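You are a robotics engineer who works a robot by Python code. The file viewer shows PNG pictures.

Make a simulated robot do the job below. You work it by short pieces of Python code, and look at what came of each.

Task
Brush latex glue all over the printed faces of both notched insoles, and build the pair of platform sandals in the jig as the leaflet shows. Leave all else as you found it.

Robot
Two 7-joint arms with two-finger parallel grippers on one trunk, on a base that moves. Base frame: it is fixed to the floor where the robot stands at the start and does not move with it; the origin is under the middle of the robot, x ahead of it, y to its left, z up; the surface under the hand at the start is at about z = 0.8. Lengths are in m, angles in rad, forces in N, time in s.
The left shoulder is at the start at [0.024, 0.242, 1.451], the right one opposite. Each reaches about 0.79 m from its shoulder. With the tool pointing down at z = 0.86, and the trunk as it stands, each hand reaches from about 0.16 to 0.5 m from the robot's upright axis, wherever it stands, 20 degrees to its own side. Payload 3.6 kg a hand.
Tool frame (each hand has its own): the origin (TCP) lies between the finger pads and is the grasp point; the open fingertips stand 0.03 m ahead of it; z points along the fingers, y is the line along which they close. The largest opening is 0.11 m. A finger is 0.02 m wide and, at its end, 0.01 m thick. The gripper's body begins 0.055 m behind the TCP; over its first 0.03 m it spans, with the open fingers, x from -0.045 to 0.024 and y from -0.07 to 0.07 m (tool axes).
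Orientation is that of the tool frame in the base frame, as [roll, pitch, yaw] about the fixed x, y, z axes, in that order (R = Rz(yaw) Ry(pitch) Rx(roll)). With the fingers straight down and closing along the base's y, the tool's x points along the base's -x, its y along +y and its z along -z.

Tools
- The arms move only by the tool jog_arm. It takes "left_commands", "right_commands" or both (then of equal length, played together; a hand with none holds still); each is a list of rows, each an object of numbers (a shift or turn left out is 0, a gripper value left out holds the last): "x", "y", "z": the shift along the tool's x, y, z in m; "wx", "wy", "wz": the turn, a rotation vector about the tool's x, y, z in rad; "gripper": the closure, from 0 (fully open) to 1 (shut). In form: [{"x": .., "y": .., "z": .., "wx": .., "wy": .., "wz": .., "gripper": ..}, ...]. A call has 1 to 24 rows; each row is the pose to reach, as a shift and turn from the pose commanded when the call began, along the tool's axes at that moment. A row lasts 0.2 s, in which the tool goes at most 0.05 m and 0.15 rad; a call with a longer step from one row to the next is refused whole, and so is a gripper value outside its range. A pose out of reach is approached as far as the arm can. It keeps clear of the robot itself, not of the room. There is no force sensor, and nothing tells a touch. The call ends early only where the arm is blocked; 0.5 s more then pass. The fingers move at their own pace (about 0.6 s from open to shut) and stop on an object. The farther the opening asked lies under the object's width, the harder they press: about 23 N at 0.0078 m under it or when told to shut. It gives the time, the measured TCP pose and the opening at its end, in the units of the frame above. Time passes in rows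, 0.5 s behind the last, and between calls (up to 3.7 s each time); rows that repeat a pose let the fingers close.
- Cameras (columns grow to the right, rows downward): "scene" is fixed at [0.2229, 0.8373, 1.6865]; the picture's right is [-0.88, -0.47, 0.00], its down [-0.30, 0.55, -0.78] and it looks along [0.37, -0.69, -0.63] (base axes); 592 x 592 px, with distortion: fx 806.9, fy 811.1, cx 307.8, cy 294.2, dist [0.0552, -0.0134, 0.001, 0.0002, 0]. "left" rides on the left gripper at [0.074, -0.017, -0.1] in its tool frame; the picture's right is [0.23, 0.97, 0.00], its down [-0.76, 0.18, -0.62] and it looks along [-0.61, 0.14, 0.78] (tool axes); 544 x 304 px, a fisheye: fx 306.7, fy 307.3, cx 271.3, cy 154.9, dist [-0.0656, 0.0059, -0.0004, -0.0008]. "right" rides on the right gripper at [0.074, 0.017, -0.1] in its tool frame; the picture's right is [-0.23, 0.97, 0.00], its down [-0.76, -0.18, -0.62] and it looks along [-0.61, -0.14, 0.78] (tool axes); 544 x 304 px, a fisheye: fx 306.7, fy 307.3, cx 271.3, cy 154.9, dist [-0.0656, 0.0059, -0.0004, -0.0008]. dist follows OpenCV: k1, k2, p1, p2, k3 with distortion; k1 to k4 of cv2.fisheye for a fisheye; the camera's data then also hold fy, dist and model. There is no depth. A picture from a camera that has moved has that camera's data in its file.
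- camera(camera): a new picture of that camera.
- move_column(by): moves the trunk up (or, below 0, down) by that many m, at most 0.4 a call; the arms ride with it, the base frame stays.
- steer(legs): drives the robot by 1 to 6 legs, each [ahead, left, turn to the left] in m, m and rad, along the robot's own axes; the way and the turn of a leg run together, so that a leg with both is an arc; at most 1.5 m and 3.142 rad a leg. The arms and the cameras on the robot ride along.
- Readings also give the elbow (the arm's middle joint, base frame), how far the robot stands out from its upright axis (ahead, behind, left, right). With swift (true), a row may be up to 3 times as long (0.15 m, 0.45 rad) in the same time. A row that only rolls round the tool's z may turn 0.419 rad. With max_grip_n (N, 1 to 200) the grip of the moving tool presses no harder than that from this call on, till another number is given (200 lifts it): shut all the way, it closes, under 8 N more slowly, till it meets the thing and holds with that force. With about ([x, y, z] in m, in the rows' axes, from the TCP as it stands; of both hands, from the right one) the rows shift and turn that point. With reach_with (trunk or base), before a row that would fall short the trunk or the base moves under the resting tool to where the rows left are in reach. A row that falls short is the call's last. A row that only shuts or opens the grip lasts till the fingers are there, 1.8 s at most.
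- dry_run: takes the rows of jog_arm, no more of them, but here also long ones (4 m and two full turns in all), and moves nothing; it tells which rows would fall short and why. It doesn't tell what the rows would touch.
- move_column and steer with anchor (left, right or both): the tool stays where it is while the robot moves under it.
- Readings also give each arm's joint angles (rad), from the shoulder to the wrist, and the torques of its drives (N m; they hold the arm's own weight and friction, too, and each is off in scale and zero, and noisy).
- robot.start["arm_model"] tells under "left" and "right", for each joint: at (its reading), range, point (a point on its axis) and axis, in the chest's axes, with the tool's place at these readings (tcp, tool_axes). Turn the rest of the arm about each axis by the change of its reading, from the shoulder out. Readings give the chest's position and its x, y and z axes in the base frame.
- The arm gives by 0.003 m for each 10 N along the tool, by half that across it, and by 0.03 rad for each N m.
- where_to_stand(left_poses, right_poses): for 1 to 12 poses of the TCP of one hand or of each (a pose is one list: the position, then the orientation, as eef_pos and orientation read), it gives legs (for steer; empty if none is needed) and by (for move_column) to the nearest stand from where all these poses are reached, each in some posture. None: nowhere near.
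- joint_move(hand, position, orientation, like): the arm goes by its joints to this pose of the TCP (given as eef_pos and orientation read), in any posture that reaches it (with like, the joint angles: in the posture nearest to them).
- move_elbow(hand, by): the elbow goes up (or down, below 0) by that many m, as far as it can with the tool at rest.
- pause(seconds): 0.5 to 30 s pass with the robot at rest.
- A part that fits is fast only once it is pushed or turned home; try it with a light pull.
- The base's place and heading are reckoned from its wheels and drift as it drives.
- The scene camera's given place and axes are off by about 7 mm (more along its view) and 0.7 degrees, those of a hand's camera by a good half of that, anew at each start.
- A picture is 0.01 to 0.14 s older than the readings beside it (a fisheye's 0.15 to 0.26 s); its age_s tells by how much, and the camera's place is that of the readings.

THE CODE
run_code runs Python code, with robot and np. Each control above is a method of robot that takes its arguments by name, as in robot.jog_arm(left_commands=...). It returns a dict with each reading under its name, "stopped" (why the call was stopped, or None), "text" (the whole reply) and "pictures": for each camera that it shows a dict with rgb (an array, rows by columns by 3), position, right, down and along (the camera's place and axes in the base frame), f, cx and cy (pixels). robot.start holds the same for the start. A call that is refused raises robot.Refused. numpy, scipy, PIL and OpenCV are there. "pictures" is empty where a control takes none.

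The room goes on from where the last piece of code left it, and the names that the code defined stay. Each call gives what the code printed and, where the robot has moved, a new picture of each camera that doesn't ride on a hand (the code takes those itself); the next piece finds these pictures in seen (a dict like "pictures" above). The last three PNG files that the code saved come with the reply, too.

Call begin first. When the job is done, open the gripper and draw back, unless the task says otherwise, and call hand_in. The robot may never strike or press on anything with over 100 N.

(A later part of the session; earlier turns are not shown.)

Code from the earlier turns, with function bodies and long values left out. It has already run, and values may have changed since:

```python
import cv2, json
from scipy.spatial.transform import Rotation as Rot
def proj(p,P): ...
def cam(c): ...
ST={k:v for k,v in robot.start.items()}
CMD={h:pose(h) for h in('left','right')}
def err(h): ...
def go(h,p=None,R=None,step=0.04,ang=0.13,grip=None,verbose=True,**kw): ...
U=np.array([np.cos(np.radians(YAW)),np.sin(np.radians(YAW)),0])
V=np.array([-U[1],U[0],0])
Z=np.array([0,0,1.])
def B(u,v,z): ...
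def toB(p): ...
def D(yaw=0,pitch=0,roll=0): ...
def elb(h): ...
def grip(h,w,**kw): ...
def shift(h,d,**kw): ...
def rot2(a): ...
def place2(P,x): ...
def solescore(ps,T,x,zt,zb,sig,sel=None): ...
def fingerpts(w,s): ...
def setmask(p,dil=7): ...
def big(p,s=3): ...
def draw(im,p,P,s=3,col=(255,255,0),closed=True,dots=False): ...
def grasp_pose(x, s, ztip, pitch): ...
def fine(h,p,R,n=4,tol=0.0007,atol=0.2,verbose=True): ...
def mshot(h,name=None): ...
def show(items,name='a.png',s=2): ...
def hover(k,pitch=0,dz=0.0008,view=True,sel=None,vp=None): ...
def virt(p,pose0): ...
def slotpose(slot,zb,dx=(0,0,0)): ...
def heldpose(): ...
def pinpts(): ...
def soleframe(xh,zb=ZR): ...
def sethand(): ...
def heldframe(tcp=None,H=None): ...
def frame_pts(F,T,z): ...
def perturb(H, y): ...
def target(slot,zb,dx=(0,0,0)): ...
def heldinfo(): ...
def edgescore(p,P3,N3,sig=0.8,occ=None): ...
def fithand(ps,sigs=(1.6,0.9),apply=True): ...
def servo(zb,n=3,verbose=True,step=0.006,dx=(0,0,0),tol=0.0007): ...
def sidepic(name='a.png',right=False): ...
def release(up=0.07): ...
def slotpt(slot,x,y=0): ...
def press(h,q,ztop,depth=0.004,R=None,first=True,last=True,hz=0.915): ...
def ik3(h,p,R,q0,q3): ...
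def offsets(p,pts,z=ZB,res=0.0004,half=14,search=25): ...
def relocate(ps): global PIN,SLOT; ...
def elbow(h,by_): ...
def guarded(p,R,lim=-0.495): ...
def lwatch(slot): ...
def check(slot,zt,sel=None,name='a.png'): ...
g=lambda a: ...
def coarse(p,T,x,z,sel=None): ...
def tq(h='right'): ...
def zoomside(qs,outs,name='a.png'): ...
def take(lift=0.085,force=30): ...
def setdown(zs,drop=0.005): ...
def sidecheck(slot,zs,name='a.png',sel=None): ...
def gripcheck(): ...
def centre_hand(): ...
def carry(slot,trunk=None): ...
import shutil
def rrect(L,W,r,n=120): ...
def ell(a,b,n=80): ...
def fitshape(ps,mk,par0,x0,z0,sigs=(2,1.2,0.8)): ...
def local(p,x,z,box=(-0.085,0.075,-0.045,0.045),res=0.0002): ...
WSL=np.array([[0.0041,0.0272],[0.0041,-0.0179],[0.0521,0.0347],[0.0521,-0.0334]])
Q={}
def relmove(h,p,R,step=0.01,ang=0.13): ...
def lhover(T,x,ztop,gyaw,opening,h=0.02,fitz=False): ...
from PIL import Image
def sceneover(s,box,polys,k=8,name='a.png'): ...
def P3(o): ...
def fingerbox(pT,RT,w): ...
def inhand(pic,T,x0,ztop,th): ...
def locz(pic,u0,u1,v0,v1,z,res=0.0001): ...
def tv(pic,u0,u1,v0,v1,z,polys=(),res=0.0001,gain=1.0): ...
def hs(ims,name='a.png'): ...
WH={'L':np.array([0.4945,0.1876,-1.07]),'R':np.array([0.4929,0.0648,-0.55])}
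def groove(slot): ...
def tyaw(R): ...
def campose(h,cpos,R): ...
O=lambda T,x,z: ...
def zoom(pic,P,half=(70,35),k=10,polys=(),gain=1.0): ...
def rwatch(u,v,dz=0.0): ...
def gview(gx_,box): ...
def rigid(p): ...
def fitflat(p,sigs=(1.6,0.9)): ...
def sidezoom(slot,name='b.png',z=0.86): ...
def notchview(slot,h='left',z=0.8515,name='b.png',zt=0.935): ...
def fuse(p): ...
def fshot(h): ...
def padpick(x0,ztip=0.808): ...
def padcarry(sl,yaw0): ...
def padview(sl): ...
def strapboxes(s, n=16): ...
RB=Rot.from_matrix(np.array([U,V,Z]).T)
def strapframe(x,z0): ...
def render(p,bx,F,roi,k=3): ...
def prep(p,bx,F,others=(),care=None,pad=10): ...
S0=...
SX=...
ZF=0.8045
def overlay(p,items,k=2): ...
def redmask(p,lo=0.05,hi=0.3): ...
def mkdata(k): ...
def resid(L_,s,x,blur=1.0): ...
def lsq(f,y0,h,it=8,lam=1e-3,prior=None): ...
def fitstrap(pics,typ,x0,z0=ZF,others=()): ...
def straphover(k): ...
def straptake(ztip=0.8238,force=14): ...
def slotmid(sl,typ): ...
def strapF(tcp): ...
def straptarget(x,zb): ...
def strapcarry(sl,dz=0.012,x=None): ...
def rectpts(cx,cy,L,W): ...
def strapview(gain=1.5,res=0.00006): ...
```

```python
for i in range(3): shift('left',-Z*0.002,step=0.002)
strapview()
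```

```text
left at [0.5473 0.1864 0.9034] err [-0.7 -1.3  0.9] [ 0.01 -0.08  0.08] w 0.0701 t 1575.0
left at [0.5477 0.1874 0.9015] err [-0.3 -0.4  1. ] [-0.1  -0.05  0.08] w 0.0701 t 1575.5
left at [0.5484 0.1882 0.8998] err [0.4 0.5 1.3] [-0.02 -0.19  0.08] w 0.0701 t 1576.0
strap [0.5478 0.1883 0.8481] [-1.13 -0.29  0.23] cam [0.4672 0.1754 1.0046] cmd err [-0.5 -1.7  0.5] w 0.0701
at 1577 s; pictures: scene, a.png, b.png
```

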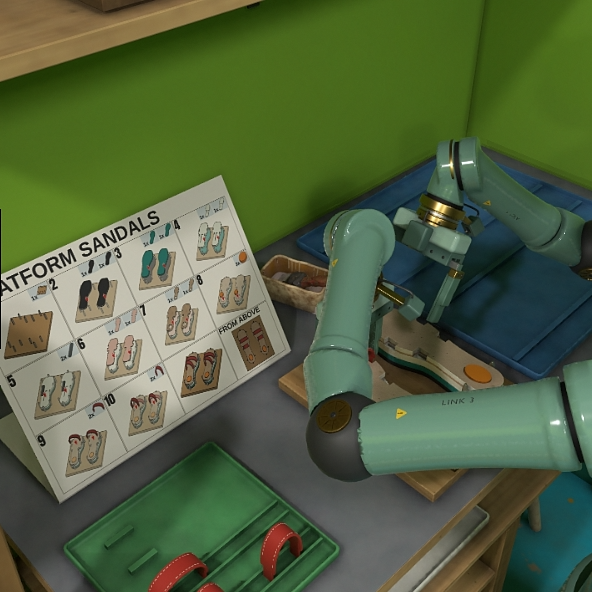

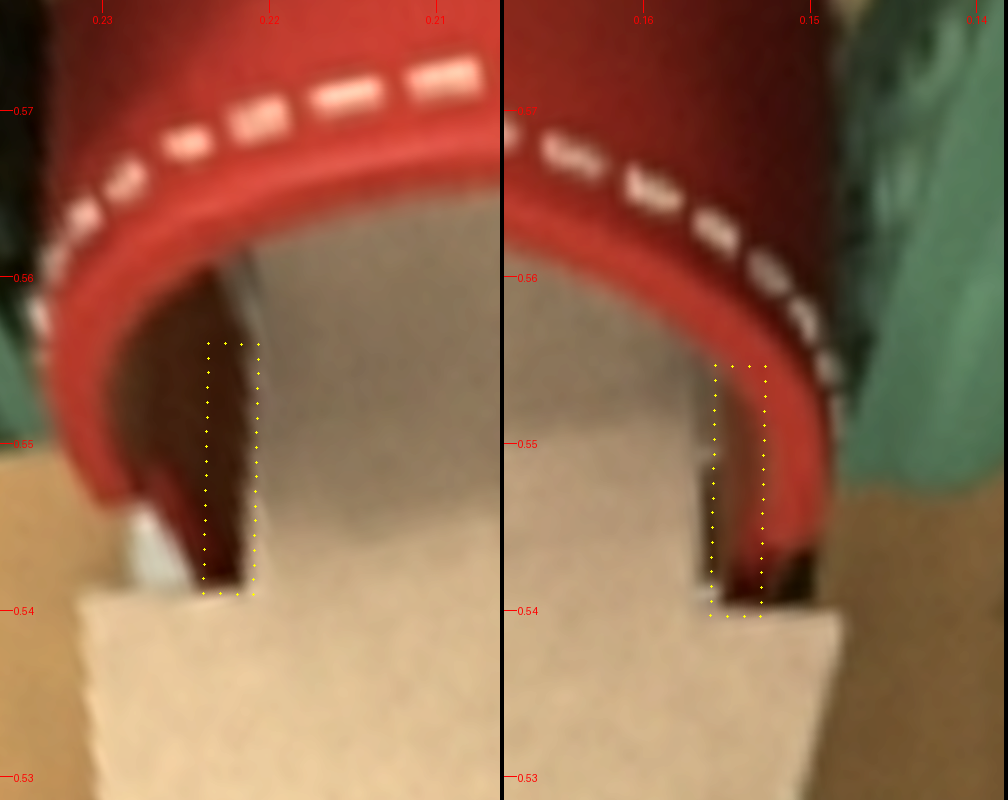

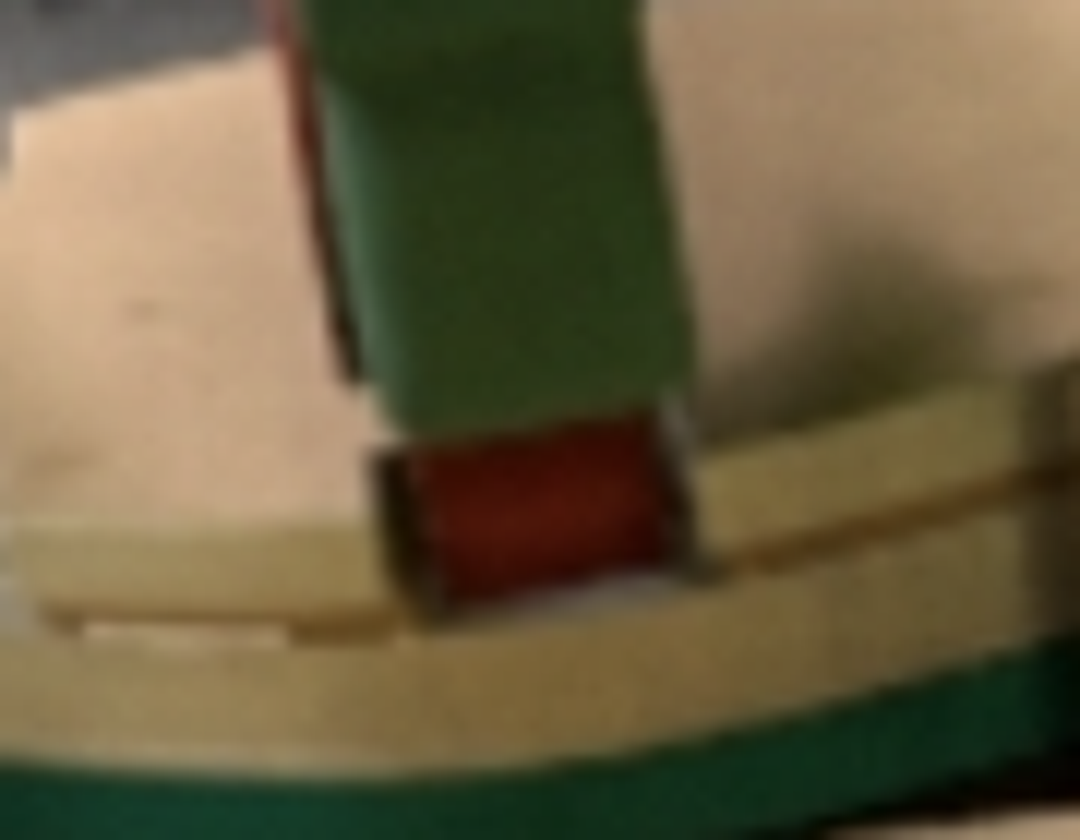

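```python
def slipcheck(a):
    # pose change of the strap in the hand, from its red outline (upper part only)
    bx=strapboxes(S0[Q['typ']],12)[4:]; g=Q['g']
    def Fr(p,y):
        F=strapF(p['tcp']); piv=np.array([0,0,0.024]); dR=Rot.from_euler('xy',y[2:4],degrees=True)
        return F[0]+F[1].apply(np.array([y[0],0,y[1]])+piv-dR.apply(piv)),F[1]*dR
    roi=prep(g,bx,strapF(g['tcp']))['roi']
    band=cv2.dilate(render(g,bx,strapF(g['tcp']),roi),np.ones((9,9)))>0.1
    m0=redmask(g,0.2,0.4)[roi[1]:roi[3],roi[0]:roi[2]]; m1=redmask(a,0.2,0.4)[roi[1]:roi[3],roi[0]:roi[2]]
    st=lambda p:cv2.GaussianBlur(p['rgb'][roi[1]:roi[3],roi[0]:roi[2],1].astype(np.float32),(0,0),0.7)
    inner=cv2.erode(((m0>0.5)&(m1>0.5)).astype(np.uint8),np.ones((3,3)))
    A,B_=st(g),st(a); A=(A-cv2.GaussianBlur(A,(0,0),2))*inner; B_=(B_-cv2.GaussianBlur(B_,(0,0),2))*inner
    (dx,dy),resp=cv2.phaseCorrelate(A,B_); print('stitch shift px',round(dx,2),round(dy,2),round(resp,2))
slipcheck(Q['a'])
for i in range(3): shift('left',-Z*0.002,step=0.002)
strapview(); slipcheck(Q['a'])
```

```text
stitch shift px 0.05 -0.04 0.87
left at [0.5477 0.187  0.8982] err [-0.3 -0.7  1.7] [-0.13 -0.16  0.19] w 0.0701 t 1577.6
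left at [0.5488 0.1866 0.896 ] err [ 0.8 -1.1  1.5] [-0.1  -0.05  0.19] w 0.0701 t 1578.0
left at [0.5488 0.1878 0.894 ] err [0.8 0.  1.5] [-0.1  -0.05  0.19] w 0.0701 t 1578.5
strap [0.5482 0.1878 0.8429] [-1.02 -0.17 -0.06] cam [0.4679 0.1754 0.9996] cmd err [0.8 0.1 1.7] w 0.0701
stitch shift px -0.0 -0.03 0.87
at 1580 s; pictures: scene, a.png, b.png
```

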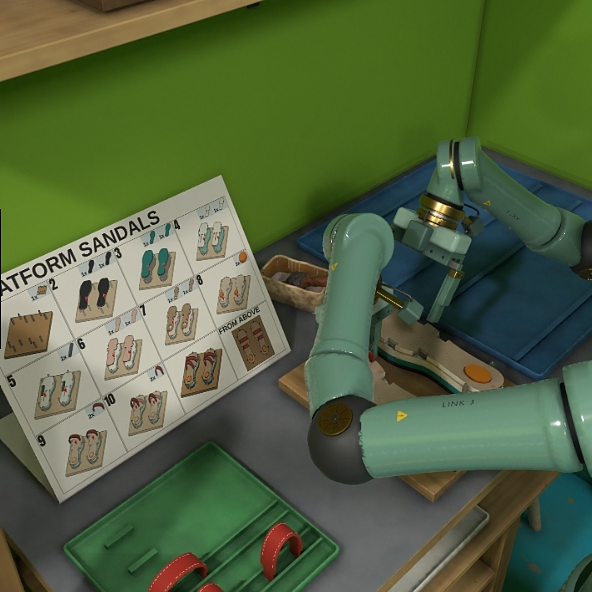

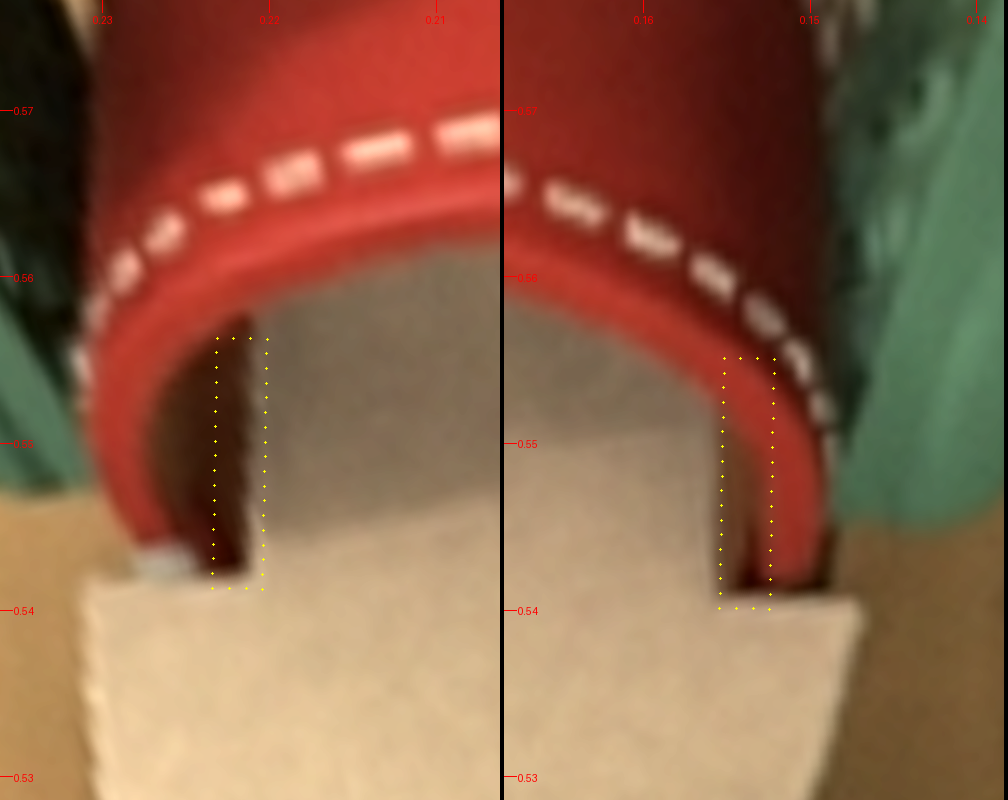

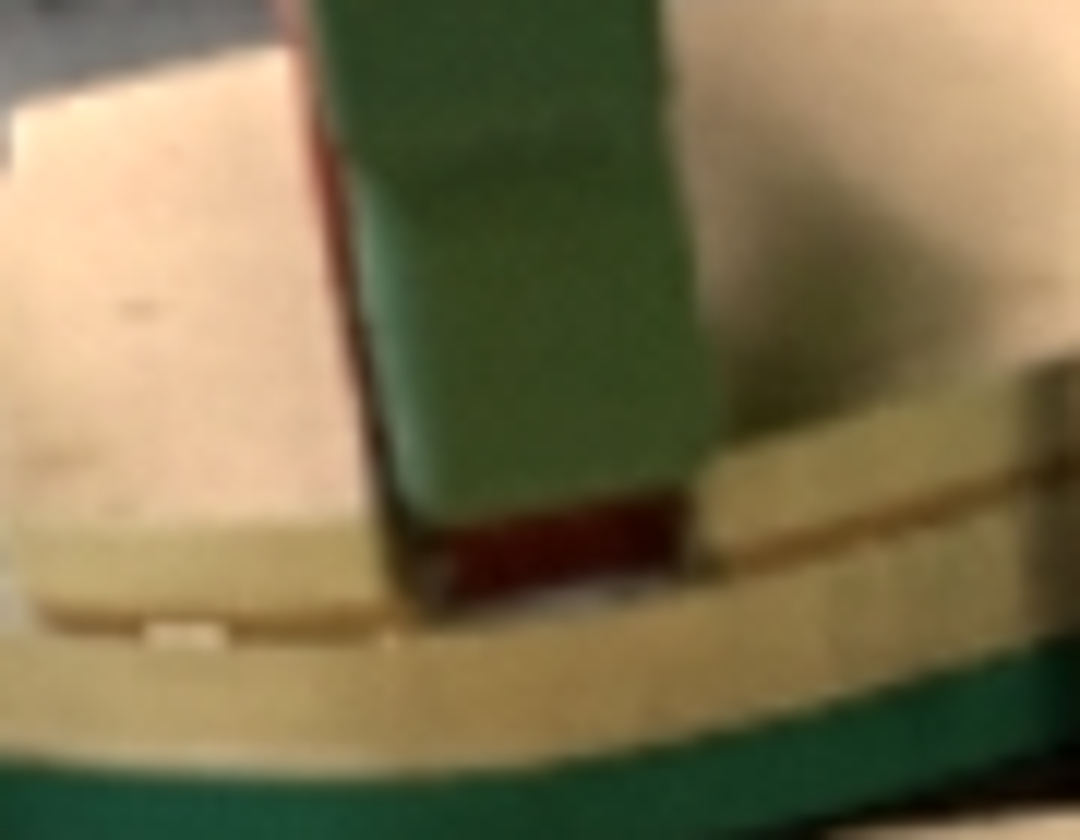

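```python
for i in range(3): shift('left',-Z*0.0015,step=0.002)
a=rigid(mshot('left')); slipcheck(a); print(toB(strapF(a['tcp'])[0]))
shift('left',Z*0.003,step=0.002)
def straprelease():
    grip('left',Q['w']+0.008); shift('left',Z*0.012,step=0.004,verbose=False); shift('left',Z*0.045,step=0.012,verbose=False)
    a=fshot('left'); b=fshot('right'); x=Q['t']
    Image.fromarray(zoom(b,B(x[0],x[1]-0.02,0.872),(70,50),8,[],1.2)).save('b.png')
    Image.fromarray(overlay(a,[(strapboxes(S0[Q['typ']])[[1,3]+list(range(4,20))],strapframe(x,0.8415))],3)).save('a.png')
    Q['a'],Q['b']=a,b
straprelease()
```

```text
left at [0.548  0.1879 0.8931] err [-0.   0.1  2.1] [-0.23 -0.25  0.19] w 0.0701 t 1580.0
left at [0.5482 0.1879 0.8931] err [0.2 0.2 3.6] [-0.2  -0.14  0.19] w 0.0701 t 1580.5
left at [0.5482 0.1879 0.8931] err [0.2 0.2 5.1] [-0.2  -0.14  0.19] w 0.0701 t 1580.9
stitch shift px 0.09 -0.02 0.84
[0.5477 0.1878 0.8419]
left at [0.5482 0.1877 0.8931] err [ 0.1 -0.   2.1] [-0.13 -0.16  0.19] w 0.0701 t 1582.0
left width 0.0784 None
at 1586 s; pictures: scene, b.png, a.png
```

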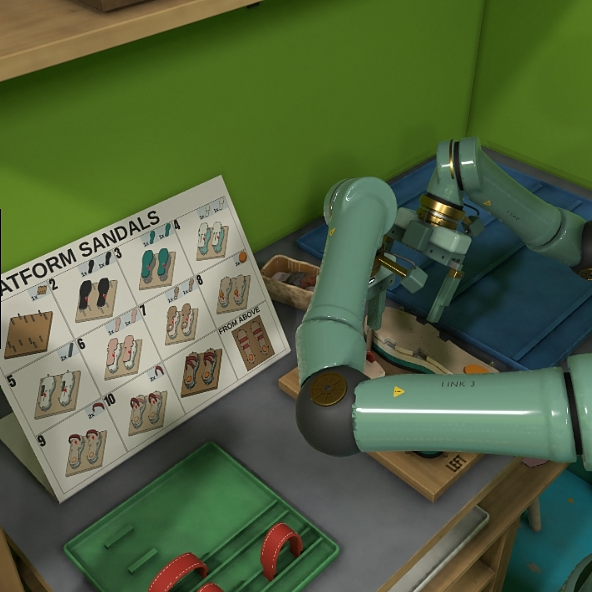

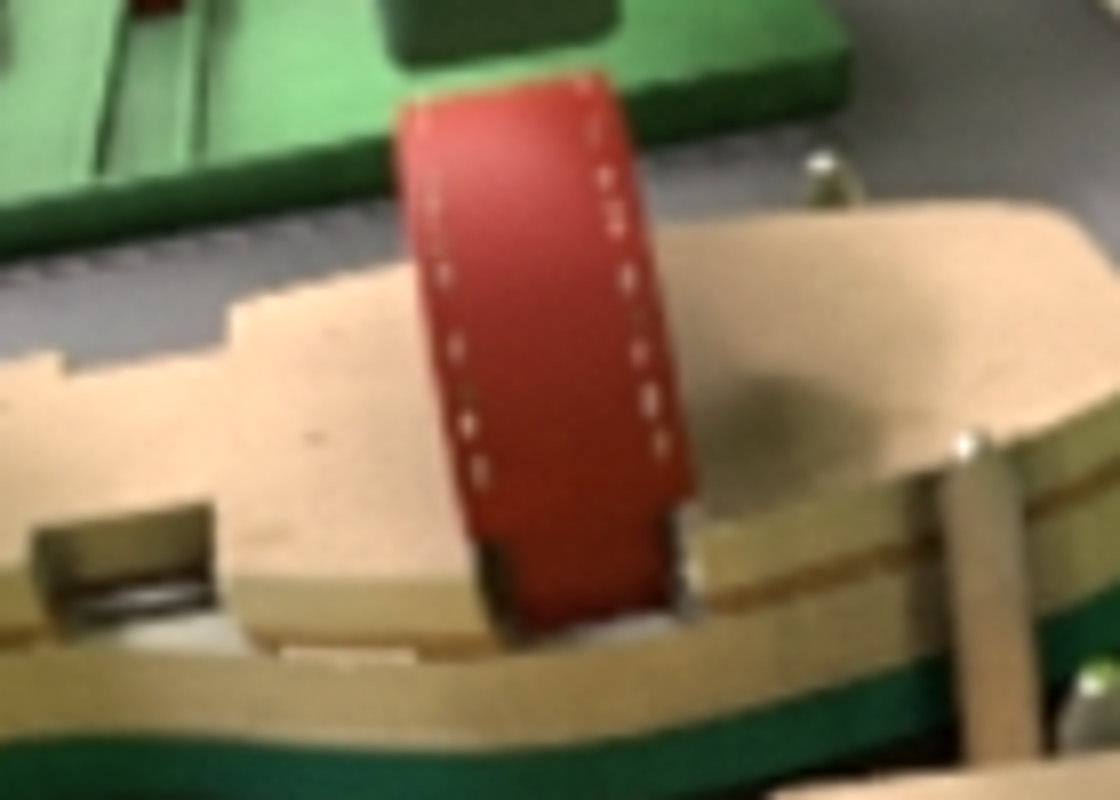

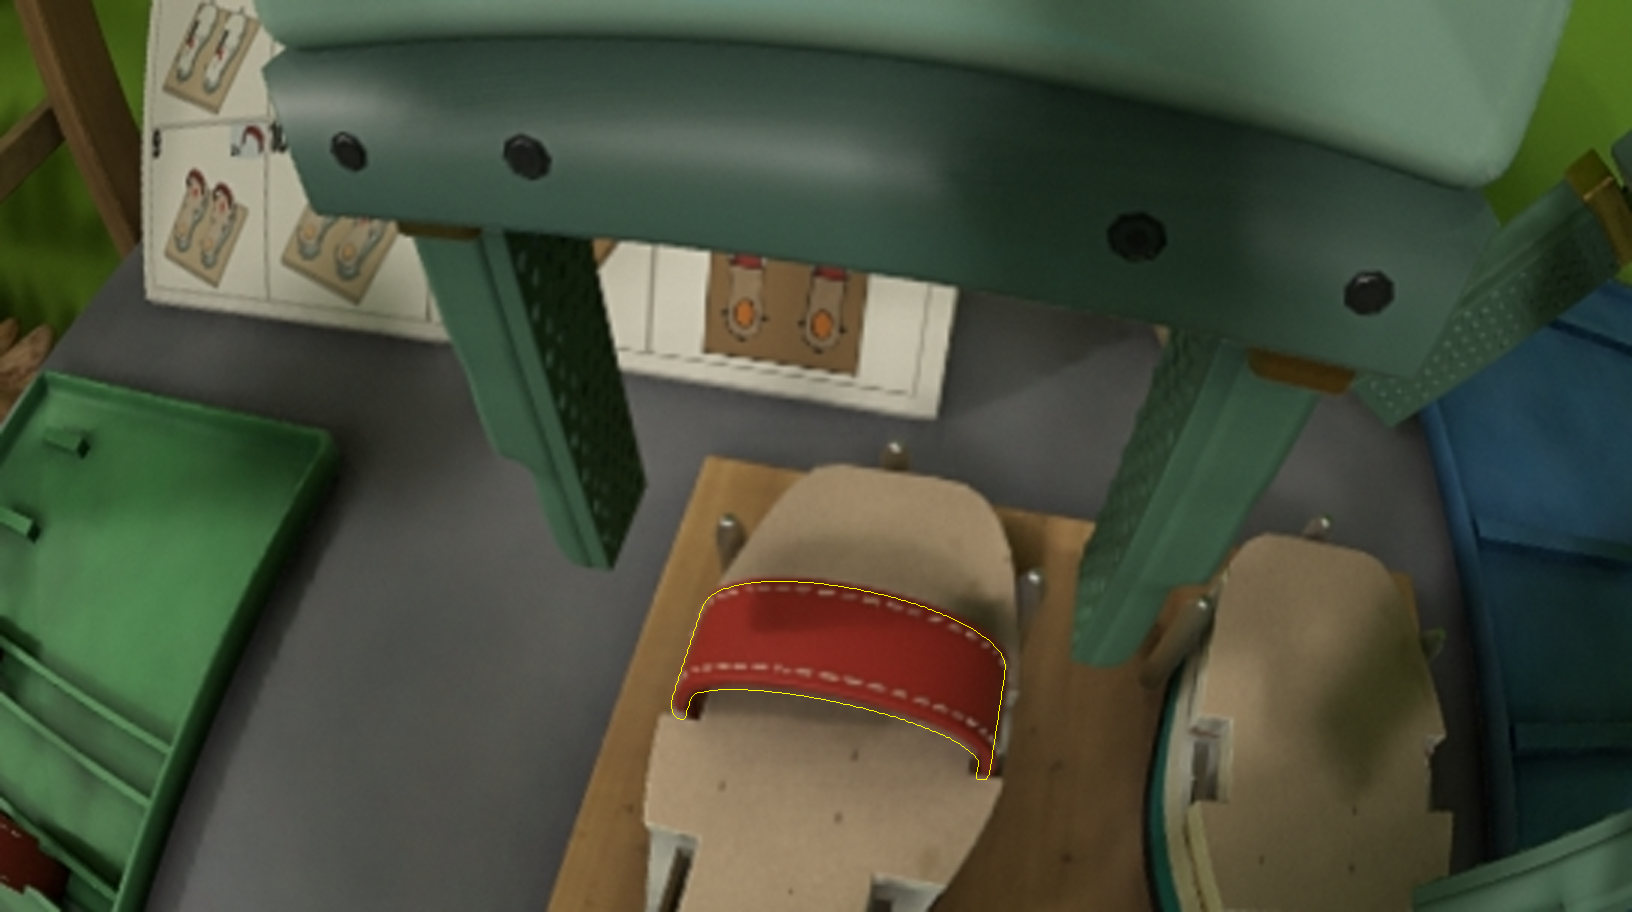

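```python
def crown(x,ztop,depth=0.006):
    b0=fshot('right')
    press('left',(x[0],x[1]),ztop,depth=depth,hz=ztop+0.035)
    b1=fshot('right')
    P_=B(x[0],x[1]-0.02,0.872); c=np.ravel(proj(b0,P_)); x0,y0=int(c[0]-50),int(c[1]-50)
    ims=[cv2.resize(b_['rgb'][max(y0,0):y0+100,max(x0,0):x0+100],None,fx=8,fy=8,interpolation=cv2.INTER_CUBIC)[::-1,::-1] for b_ in(b0,b1)]
    hs(ims,'b.png')
crown((0.5476,0.1877),0.8945)
```

```text
press: tip z 0.8945 expected 0.8945 give mm 6.0
at 1593 s; pictures: scene, b.png
```

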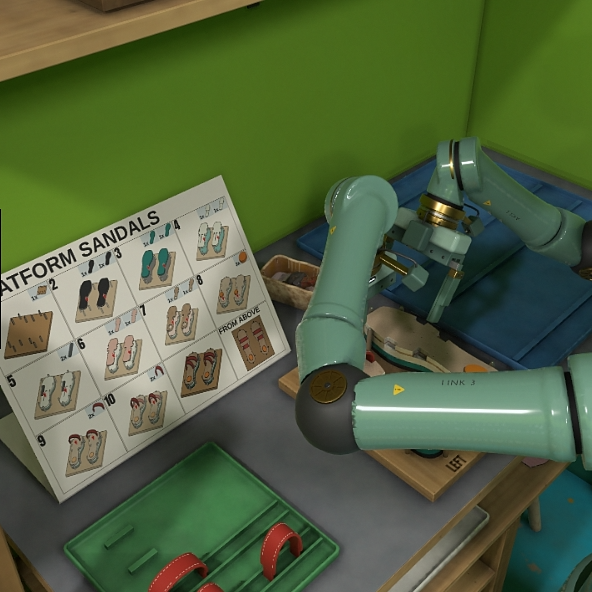

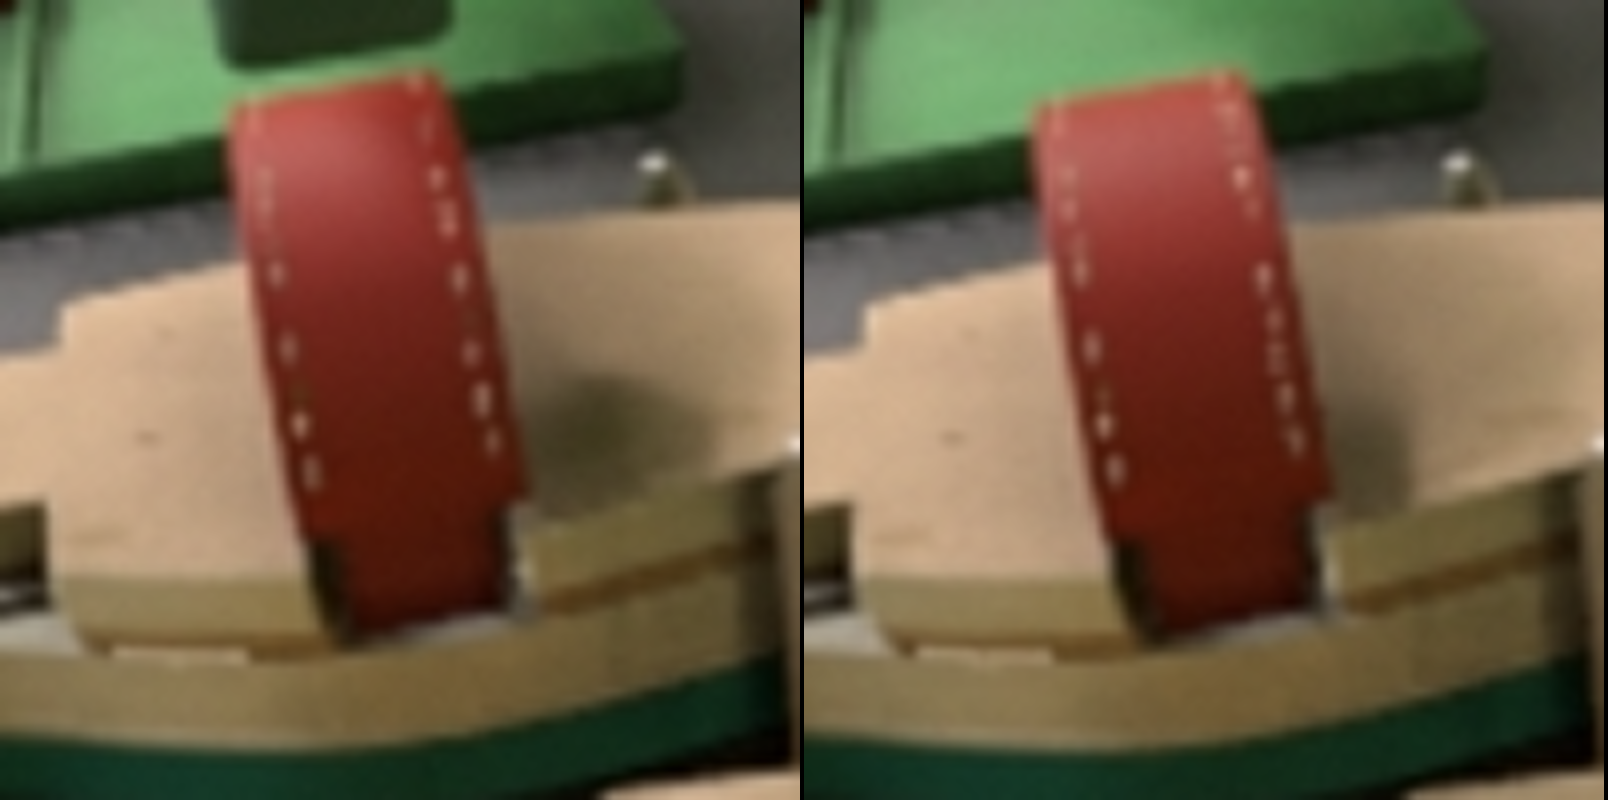

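```python
go('left',B(0.54,0.20,0.985),verbose=False)
del SX['w1']
straphover('w2')
shutil.copy('a.png','c.png')
print(elb('left'))
```

```text
left width 0.0814 None
left fine [0.4743 0.5691 0.8776] [-0.5 -1.7 -0.4] [-0.02 -0.46  0.07] 2
fit [0.4747 0.5688 0.4188] 49.543365478515625 before [np.float64(0.4748680565287754), np.float64(0.5707970025953272), np.float64(0.39363719607778774)]
[0.1828 0.5403 1.0608]
at 1600 s; pictures: scene, a.png, c.png
```

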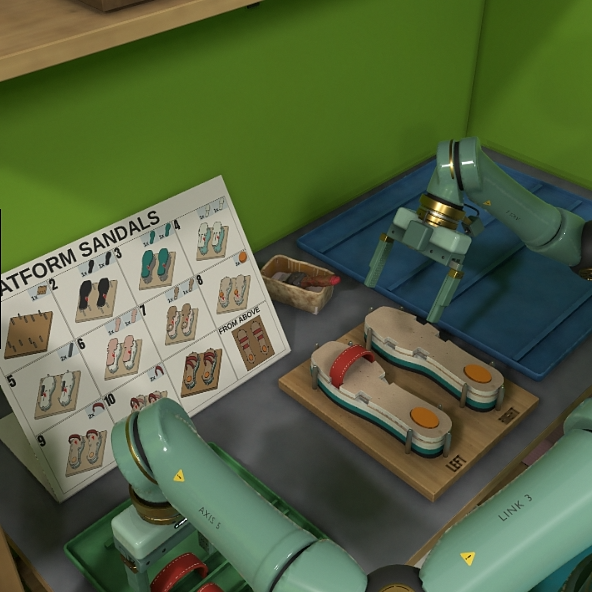

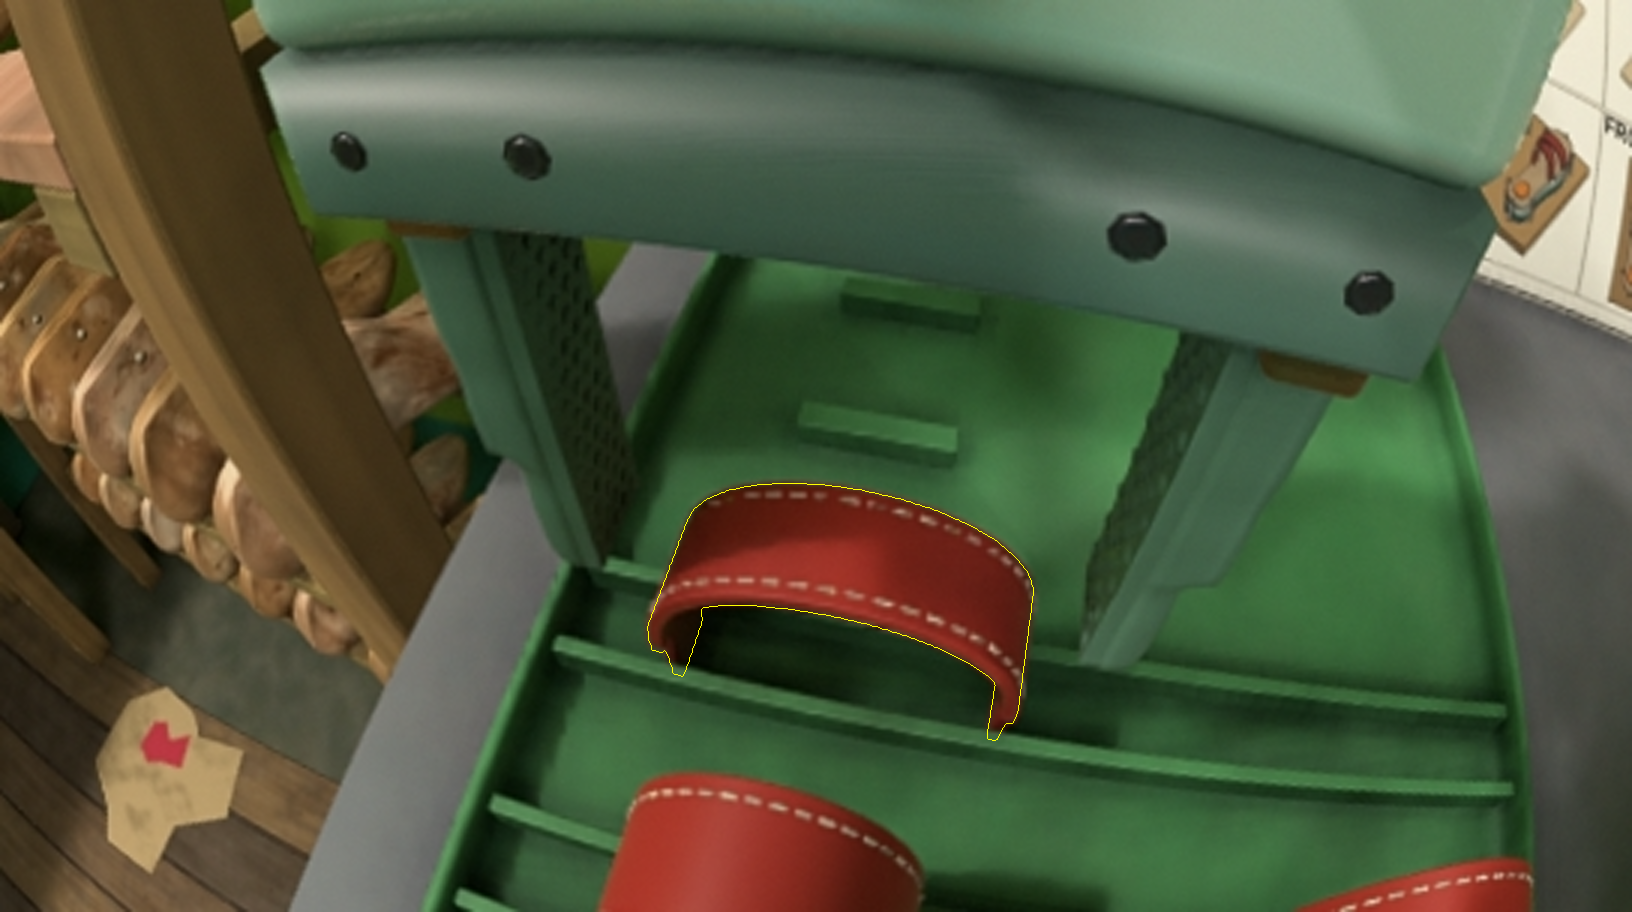

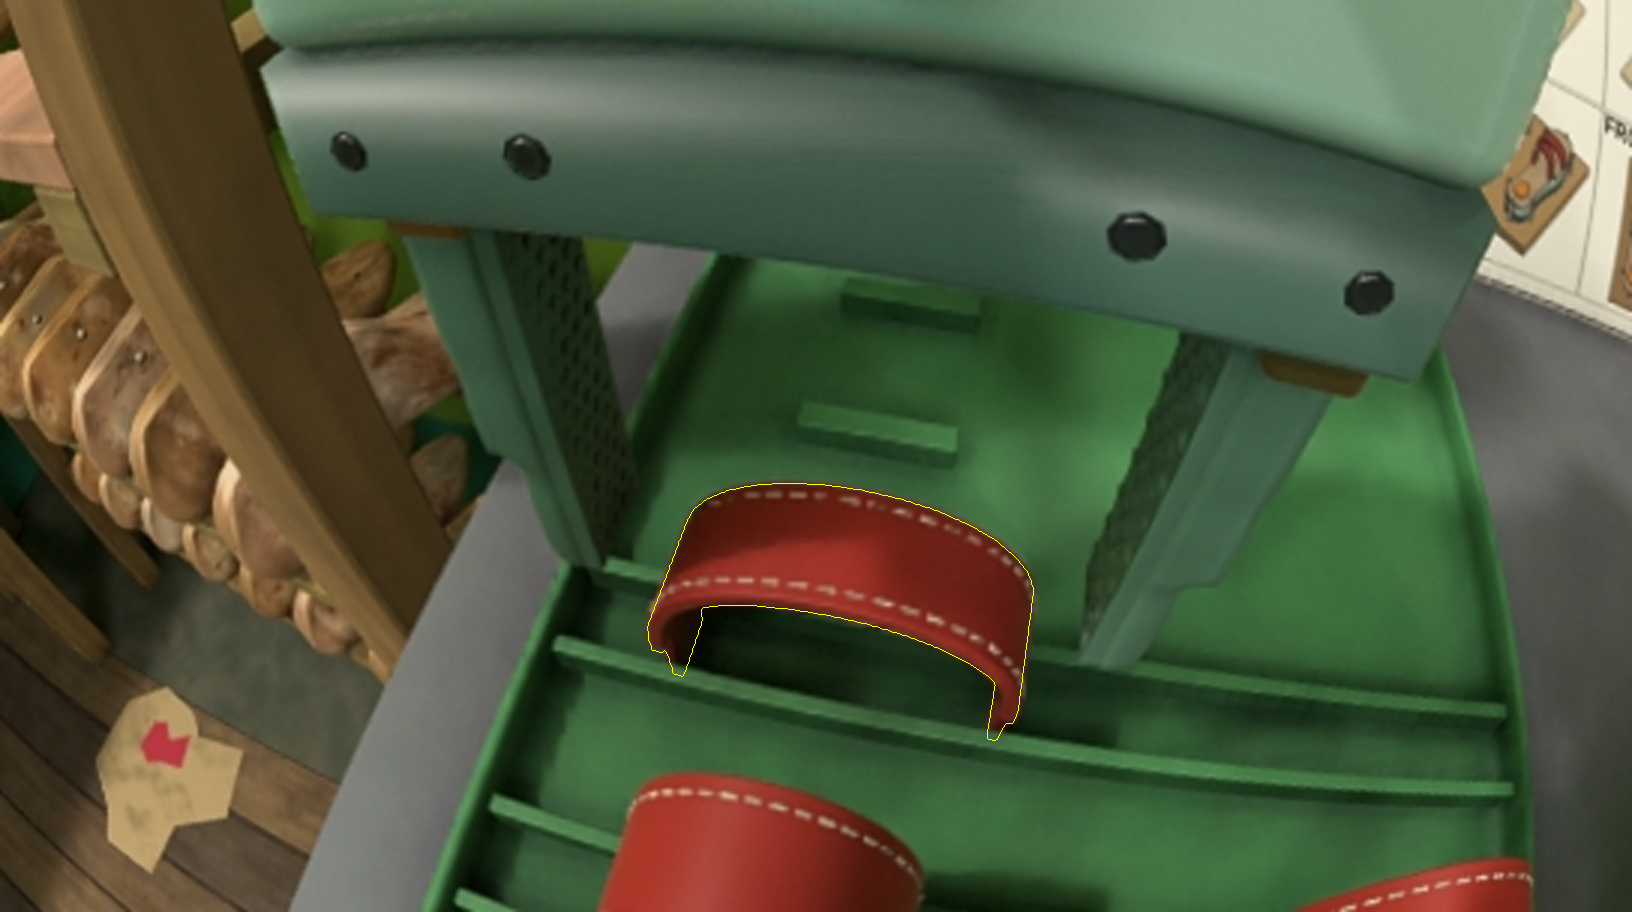

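```python
straptake(ztip=0.8245)
shutil.copy('a.png','c.png')
assert ST['left_gripper_width']>0.069
strapcarry('R'); slipcheck(rigid(mshot('left'))); strapview()
```

```text
left fine [0.4761 0.5692 0.8547] [ 1.3 -0.6  0.2] [-0.21  0.28  0.22] 2
left width 0.0701 None
fit [0.4736 0.5682 0.4286] 54.14809799194336 in hand [ 1.8 -0.5 49.9] [-0.08  0.06 -0.09]
width 0.0684
Traceback (most recent call last):
  File "code216", line 4, in <module>
    assert ST['left_gripper_width']>0.069
           ^^^^^^^^^^^^^^^^^^^^^^^^^^^^^^
AssertionError
at 1607 s; pictures: scene, a.png, c.png
```

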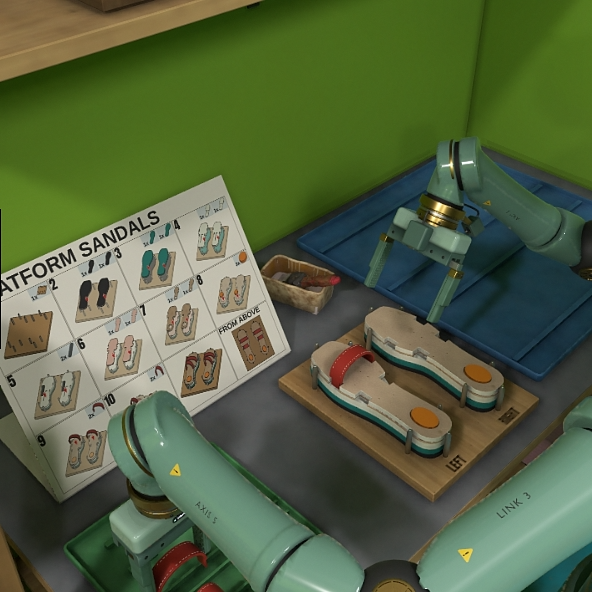

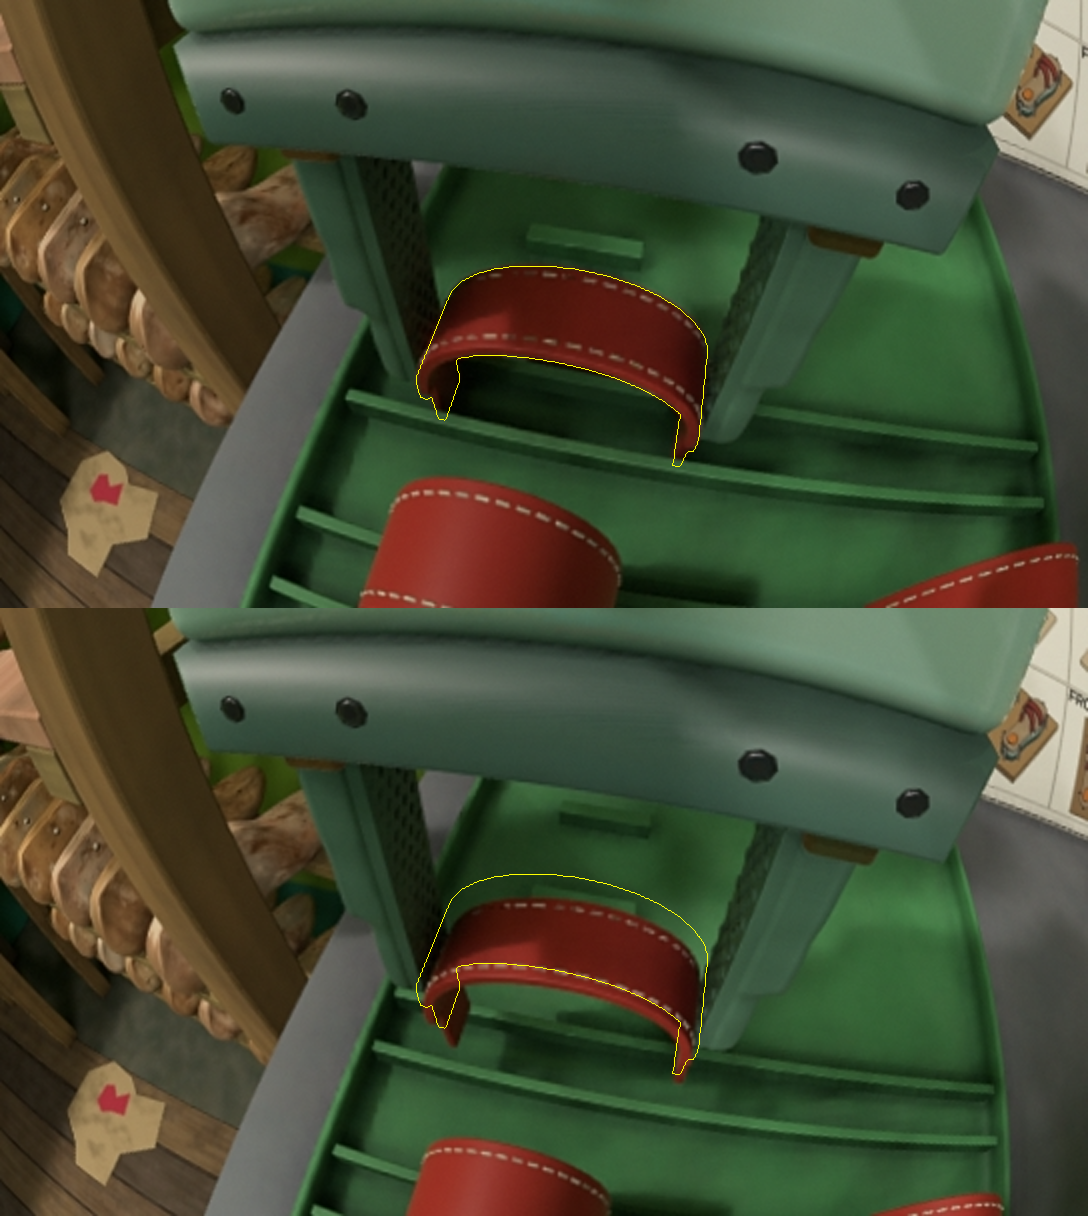

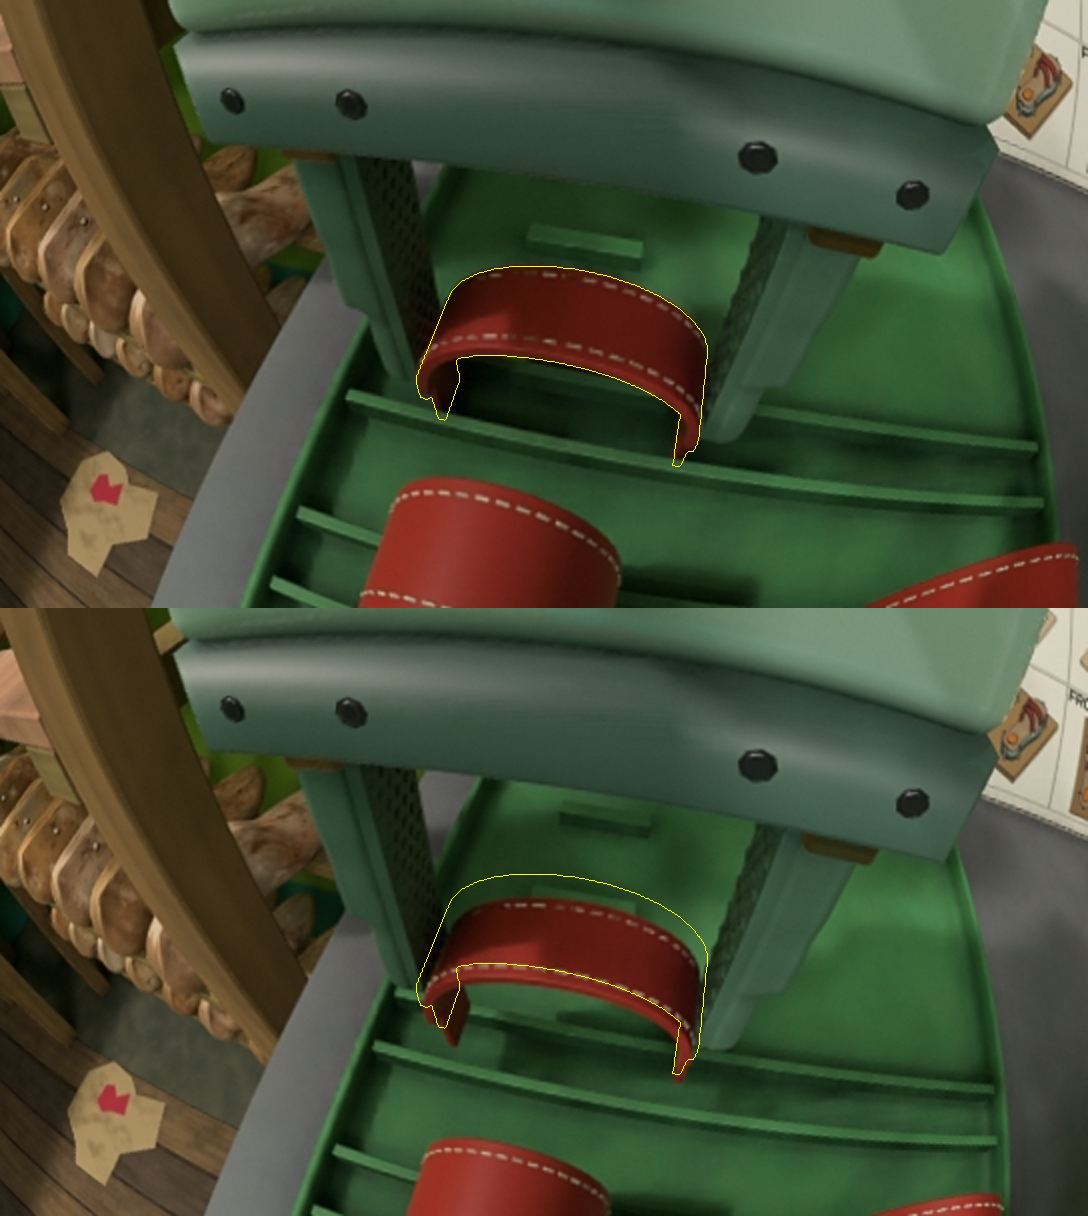

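```python
def fitfree(pics,typ,y0,others=()):
    bx=strapboxes(S0[typ],12); Fy=lambda y:strapframe(np.r_[y[0],y[1],y[3:6]],y[2])
    L_=[d_ for d_ in (prep(p_,bx,Fy(y0),others,pad=16) for p_ in pics) if d_ is not None]
    y=np.array(y0,float)
    for bl in (3,1.2):
        f=lambda y:np.concatenate([cv2.GaussianBlur((render(d_['p'],bx,Fy(y),d_['roi'])-d_['m'])*d_['w'],(0,0),bl).ravel() for d_ in L_])
        y,c=lsq(f,y,[4e-4,4e-4,6e-4,1,1,1],it=6)
    return y,c,Fy(y)
a=rigid(mshot('left')); print(a['width'],toB(a['tcp'][0]))
y,c,F=fitfree([a],'wide',[0.4745,0.569,0.8245,0.4,0,0],Q['oth']); print(y,c)
Image.fromarray(overlay(a,[(strapboxes(S0['wide']),F)],3)).save('a.png')
s=cam('scene'); sceneover(s,(100,490,260,592),[],name='b.png')
```

```text
0.0684 [0.4743 0.5699 0.8851]
[ 0.4725  0.568   0.8251  0.3245  2.0126 -3.5546] 19.044334411621094
at 1607 s; pictures: scene, a.png, b.png
```

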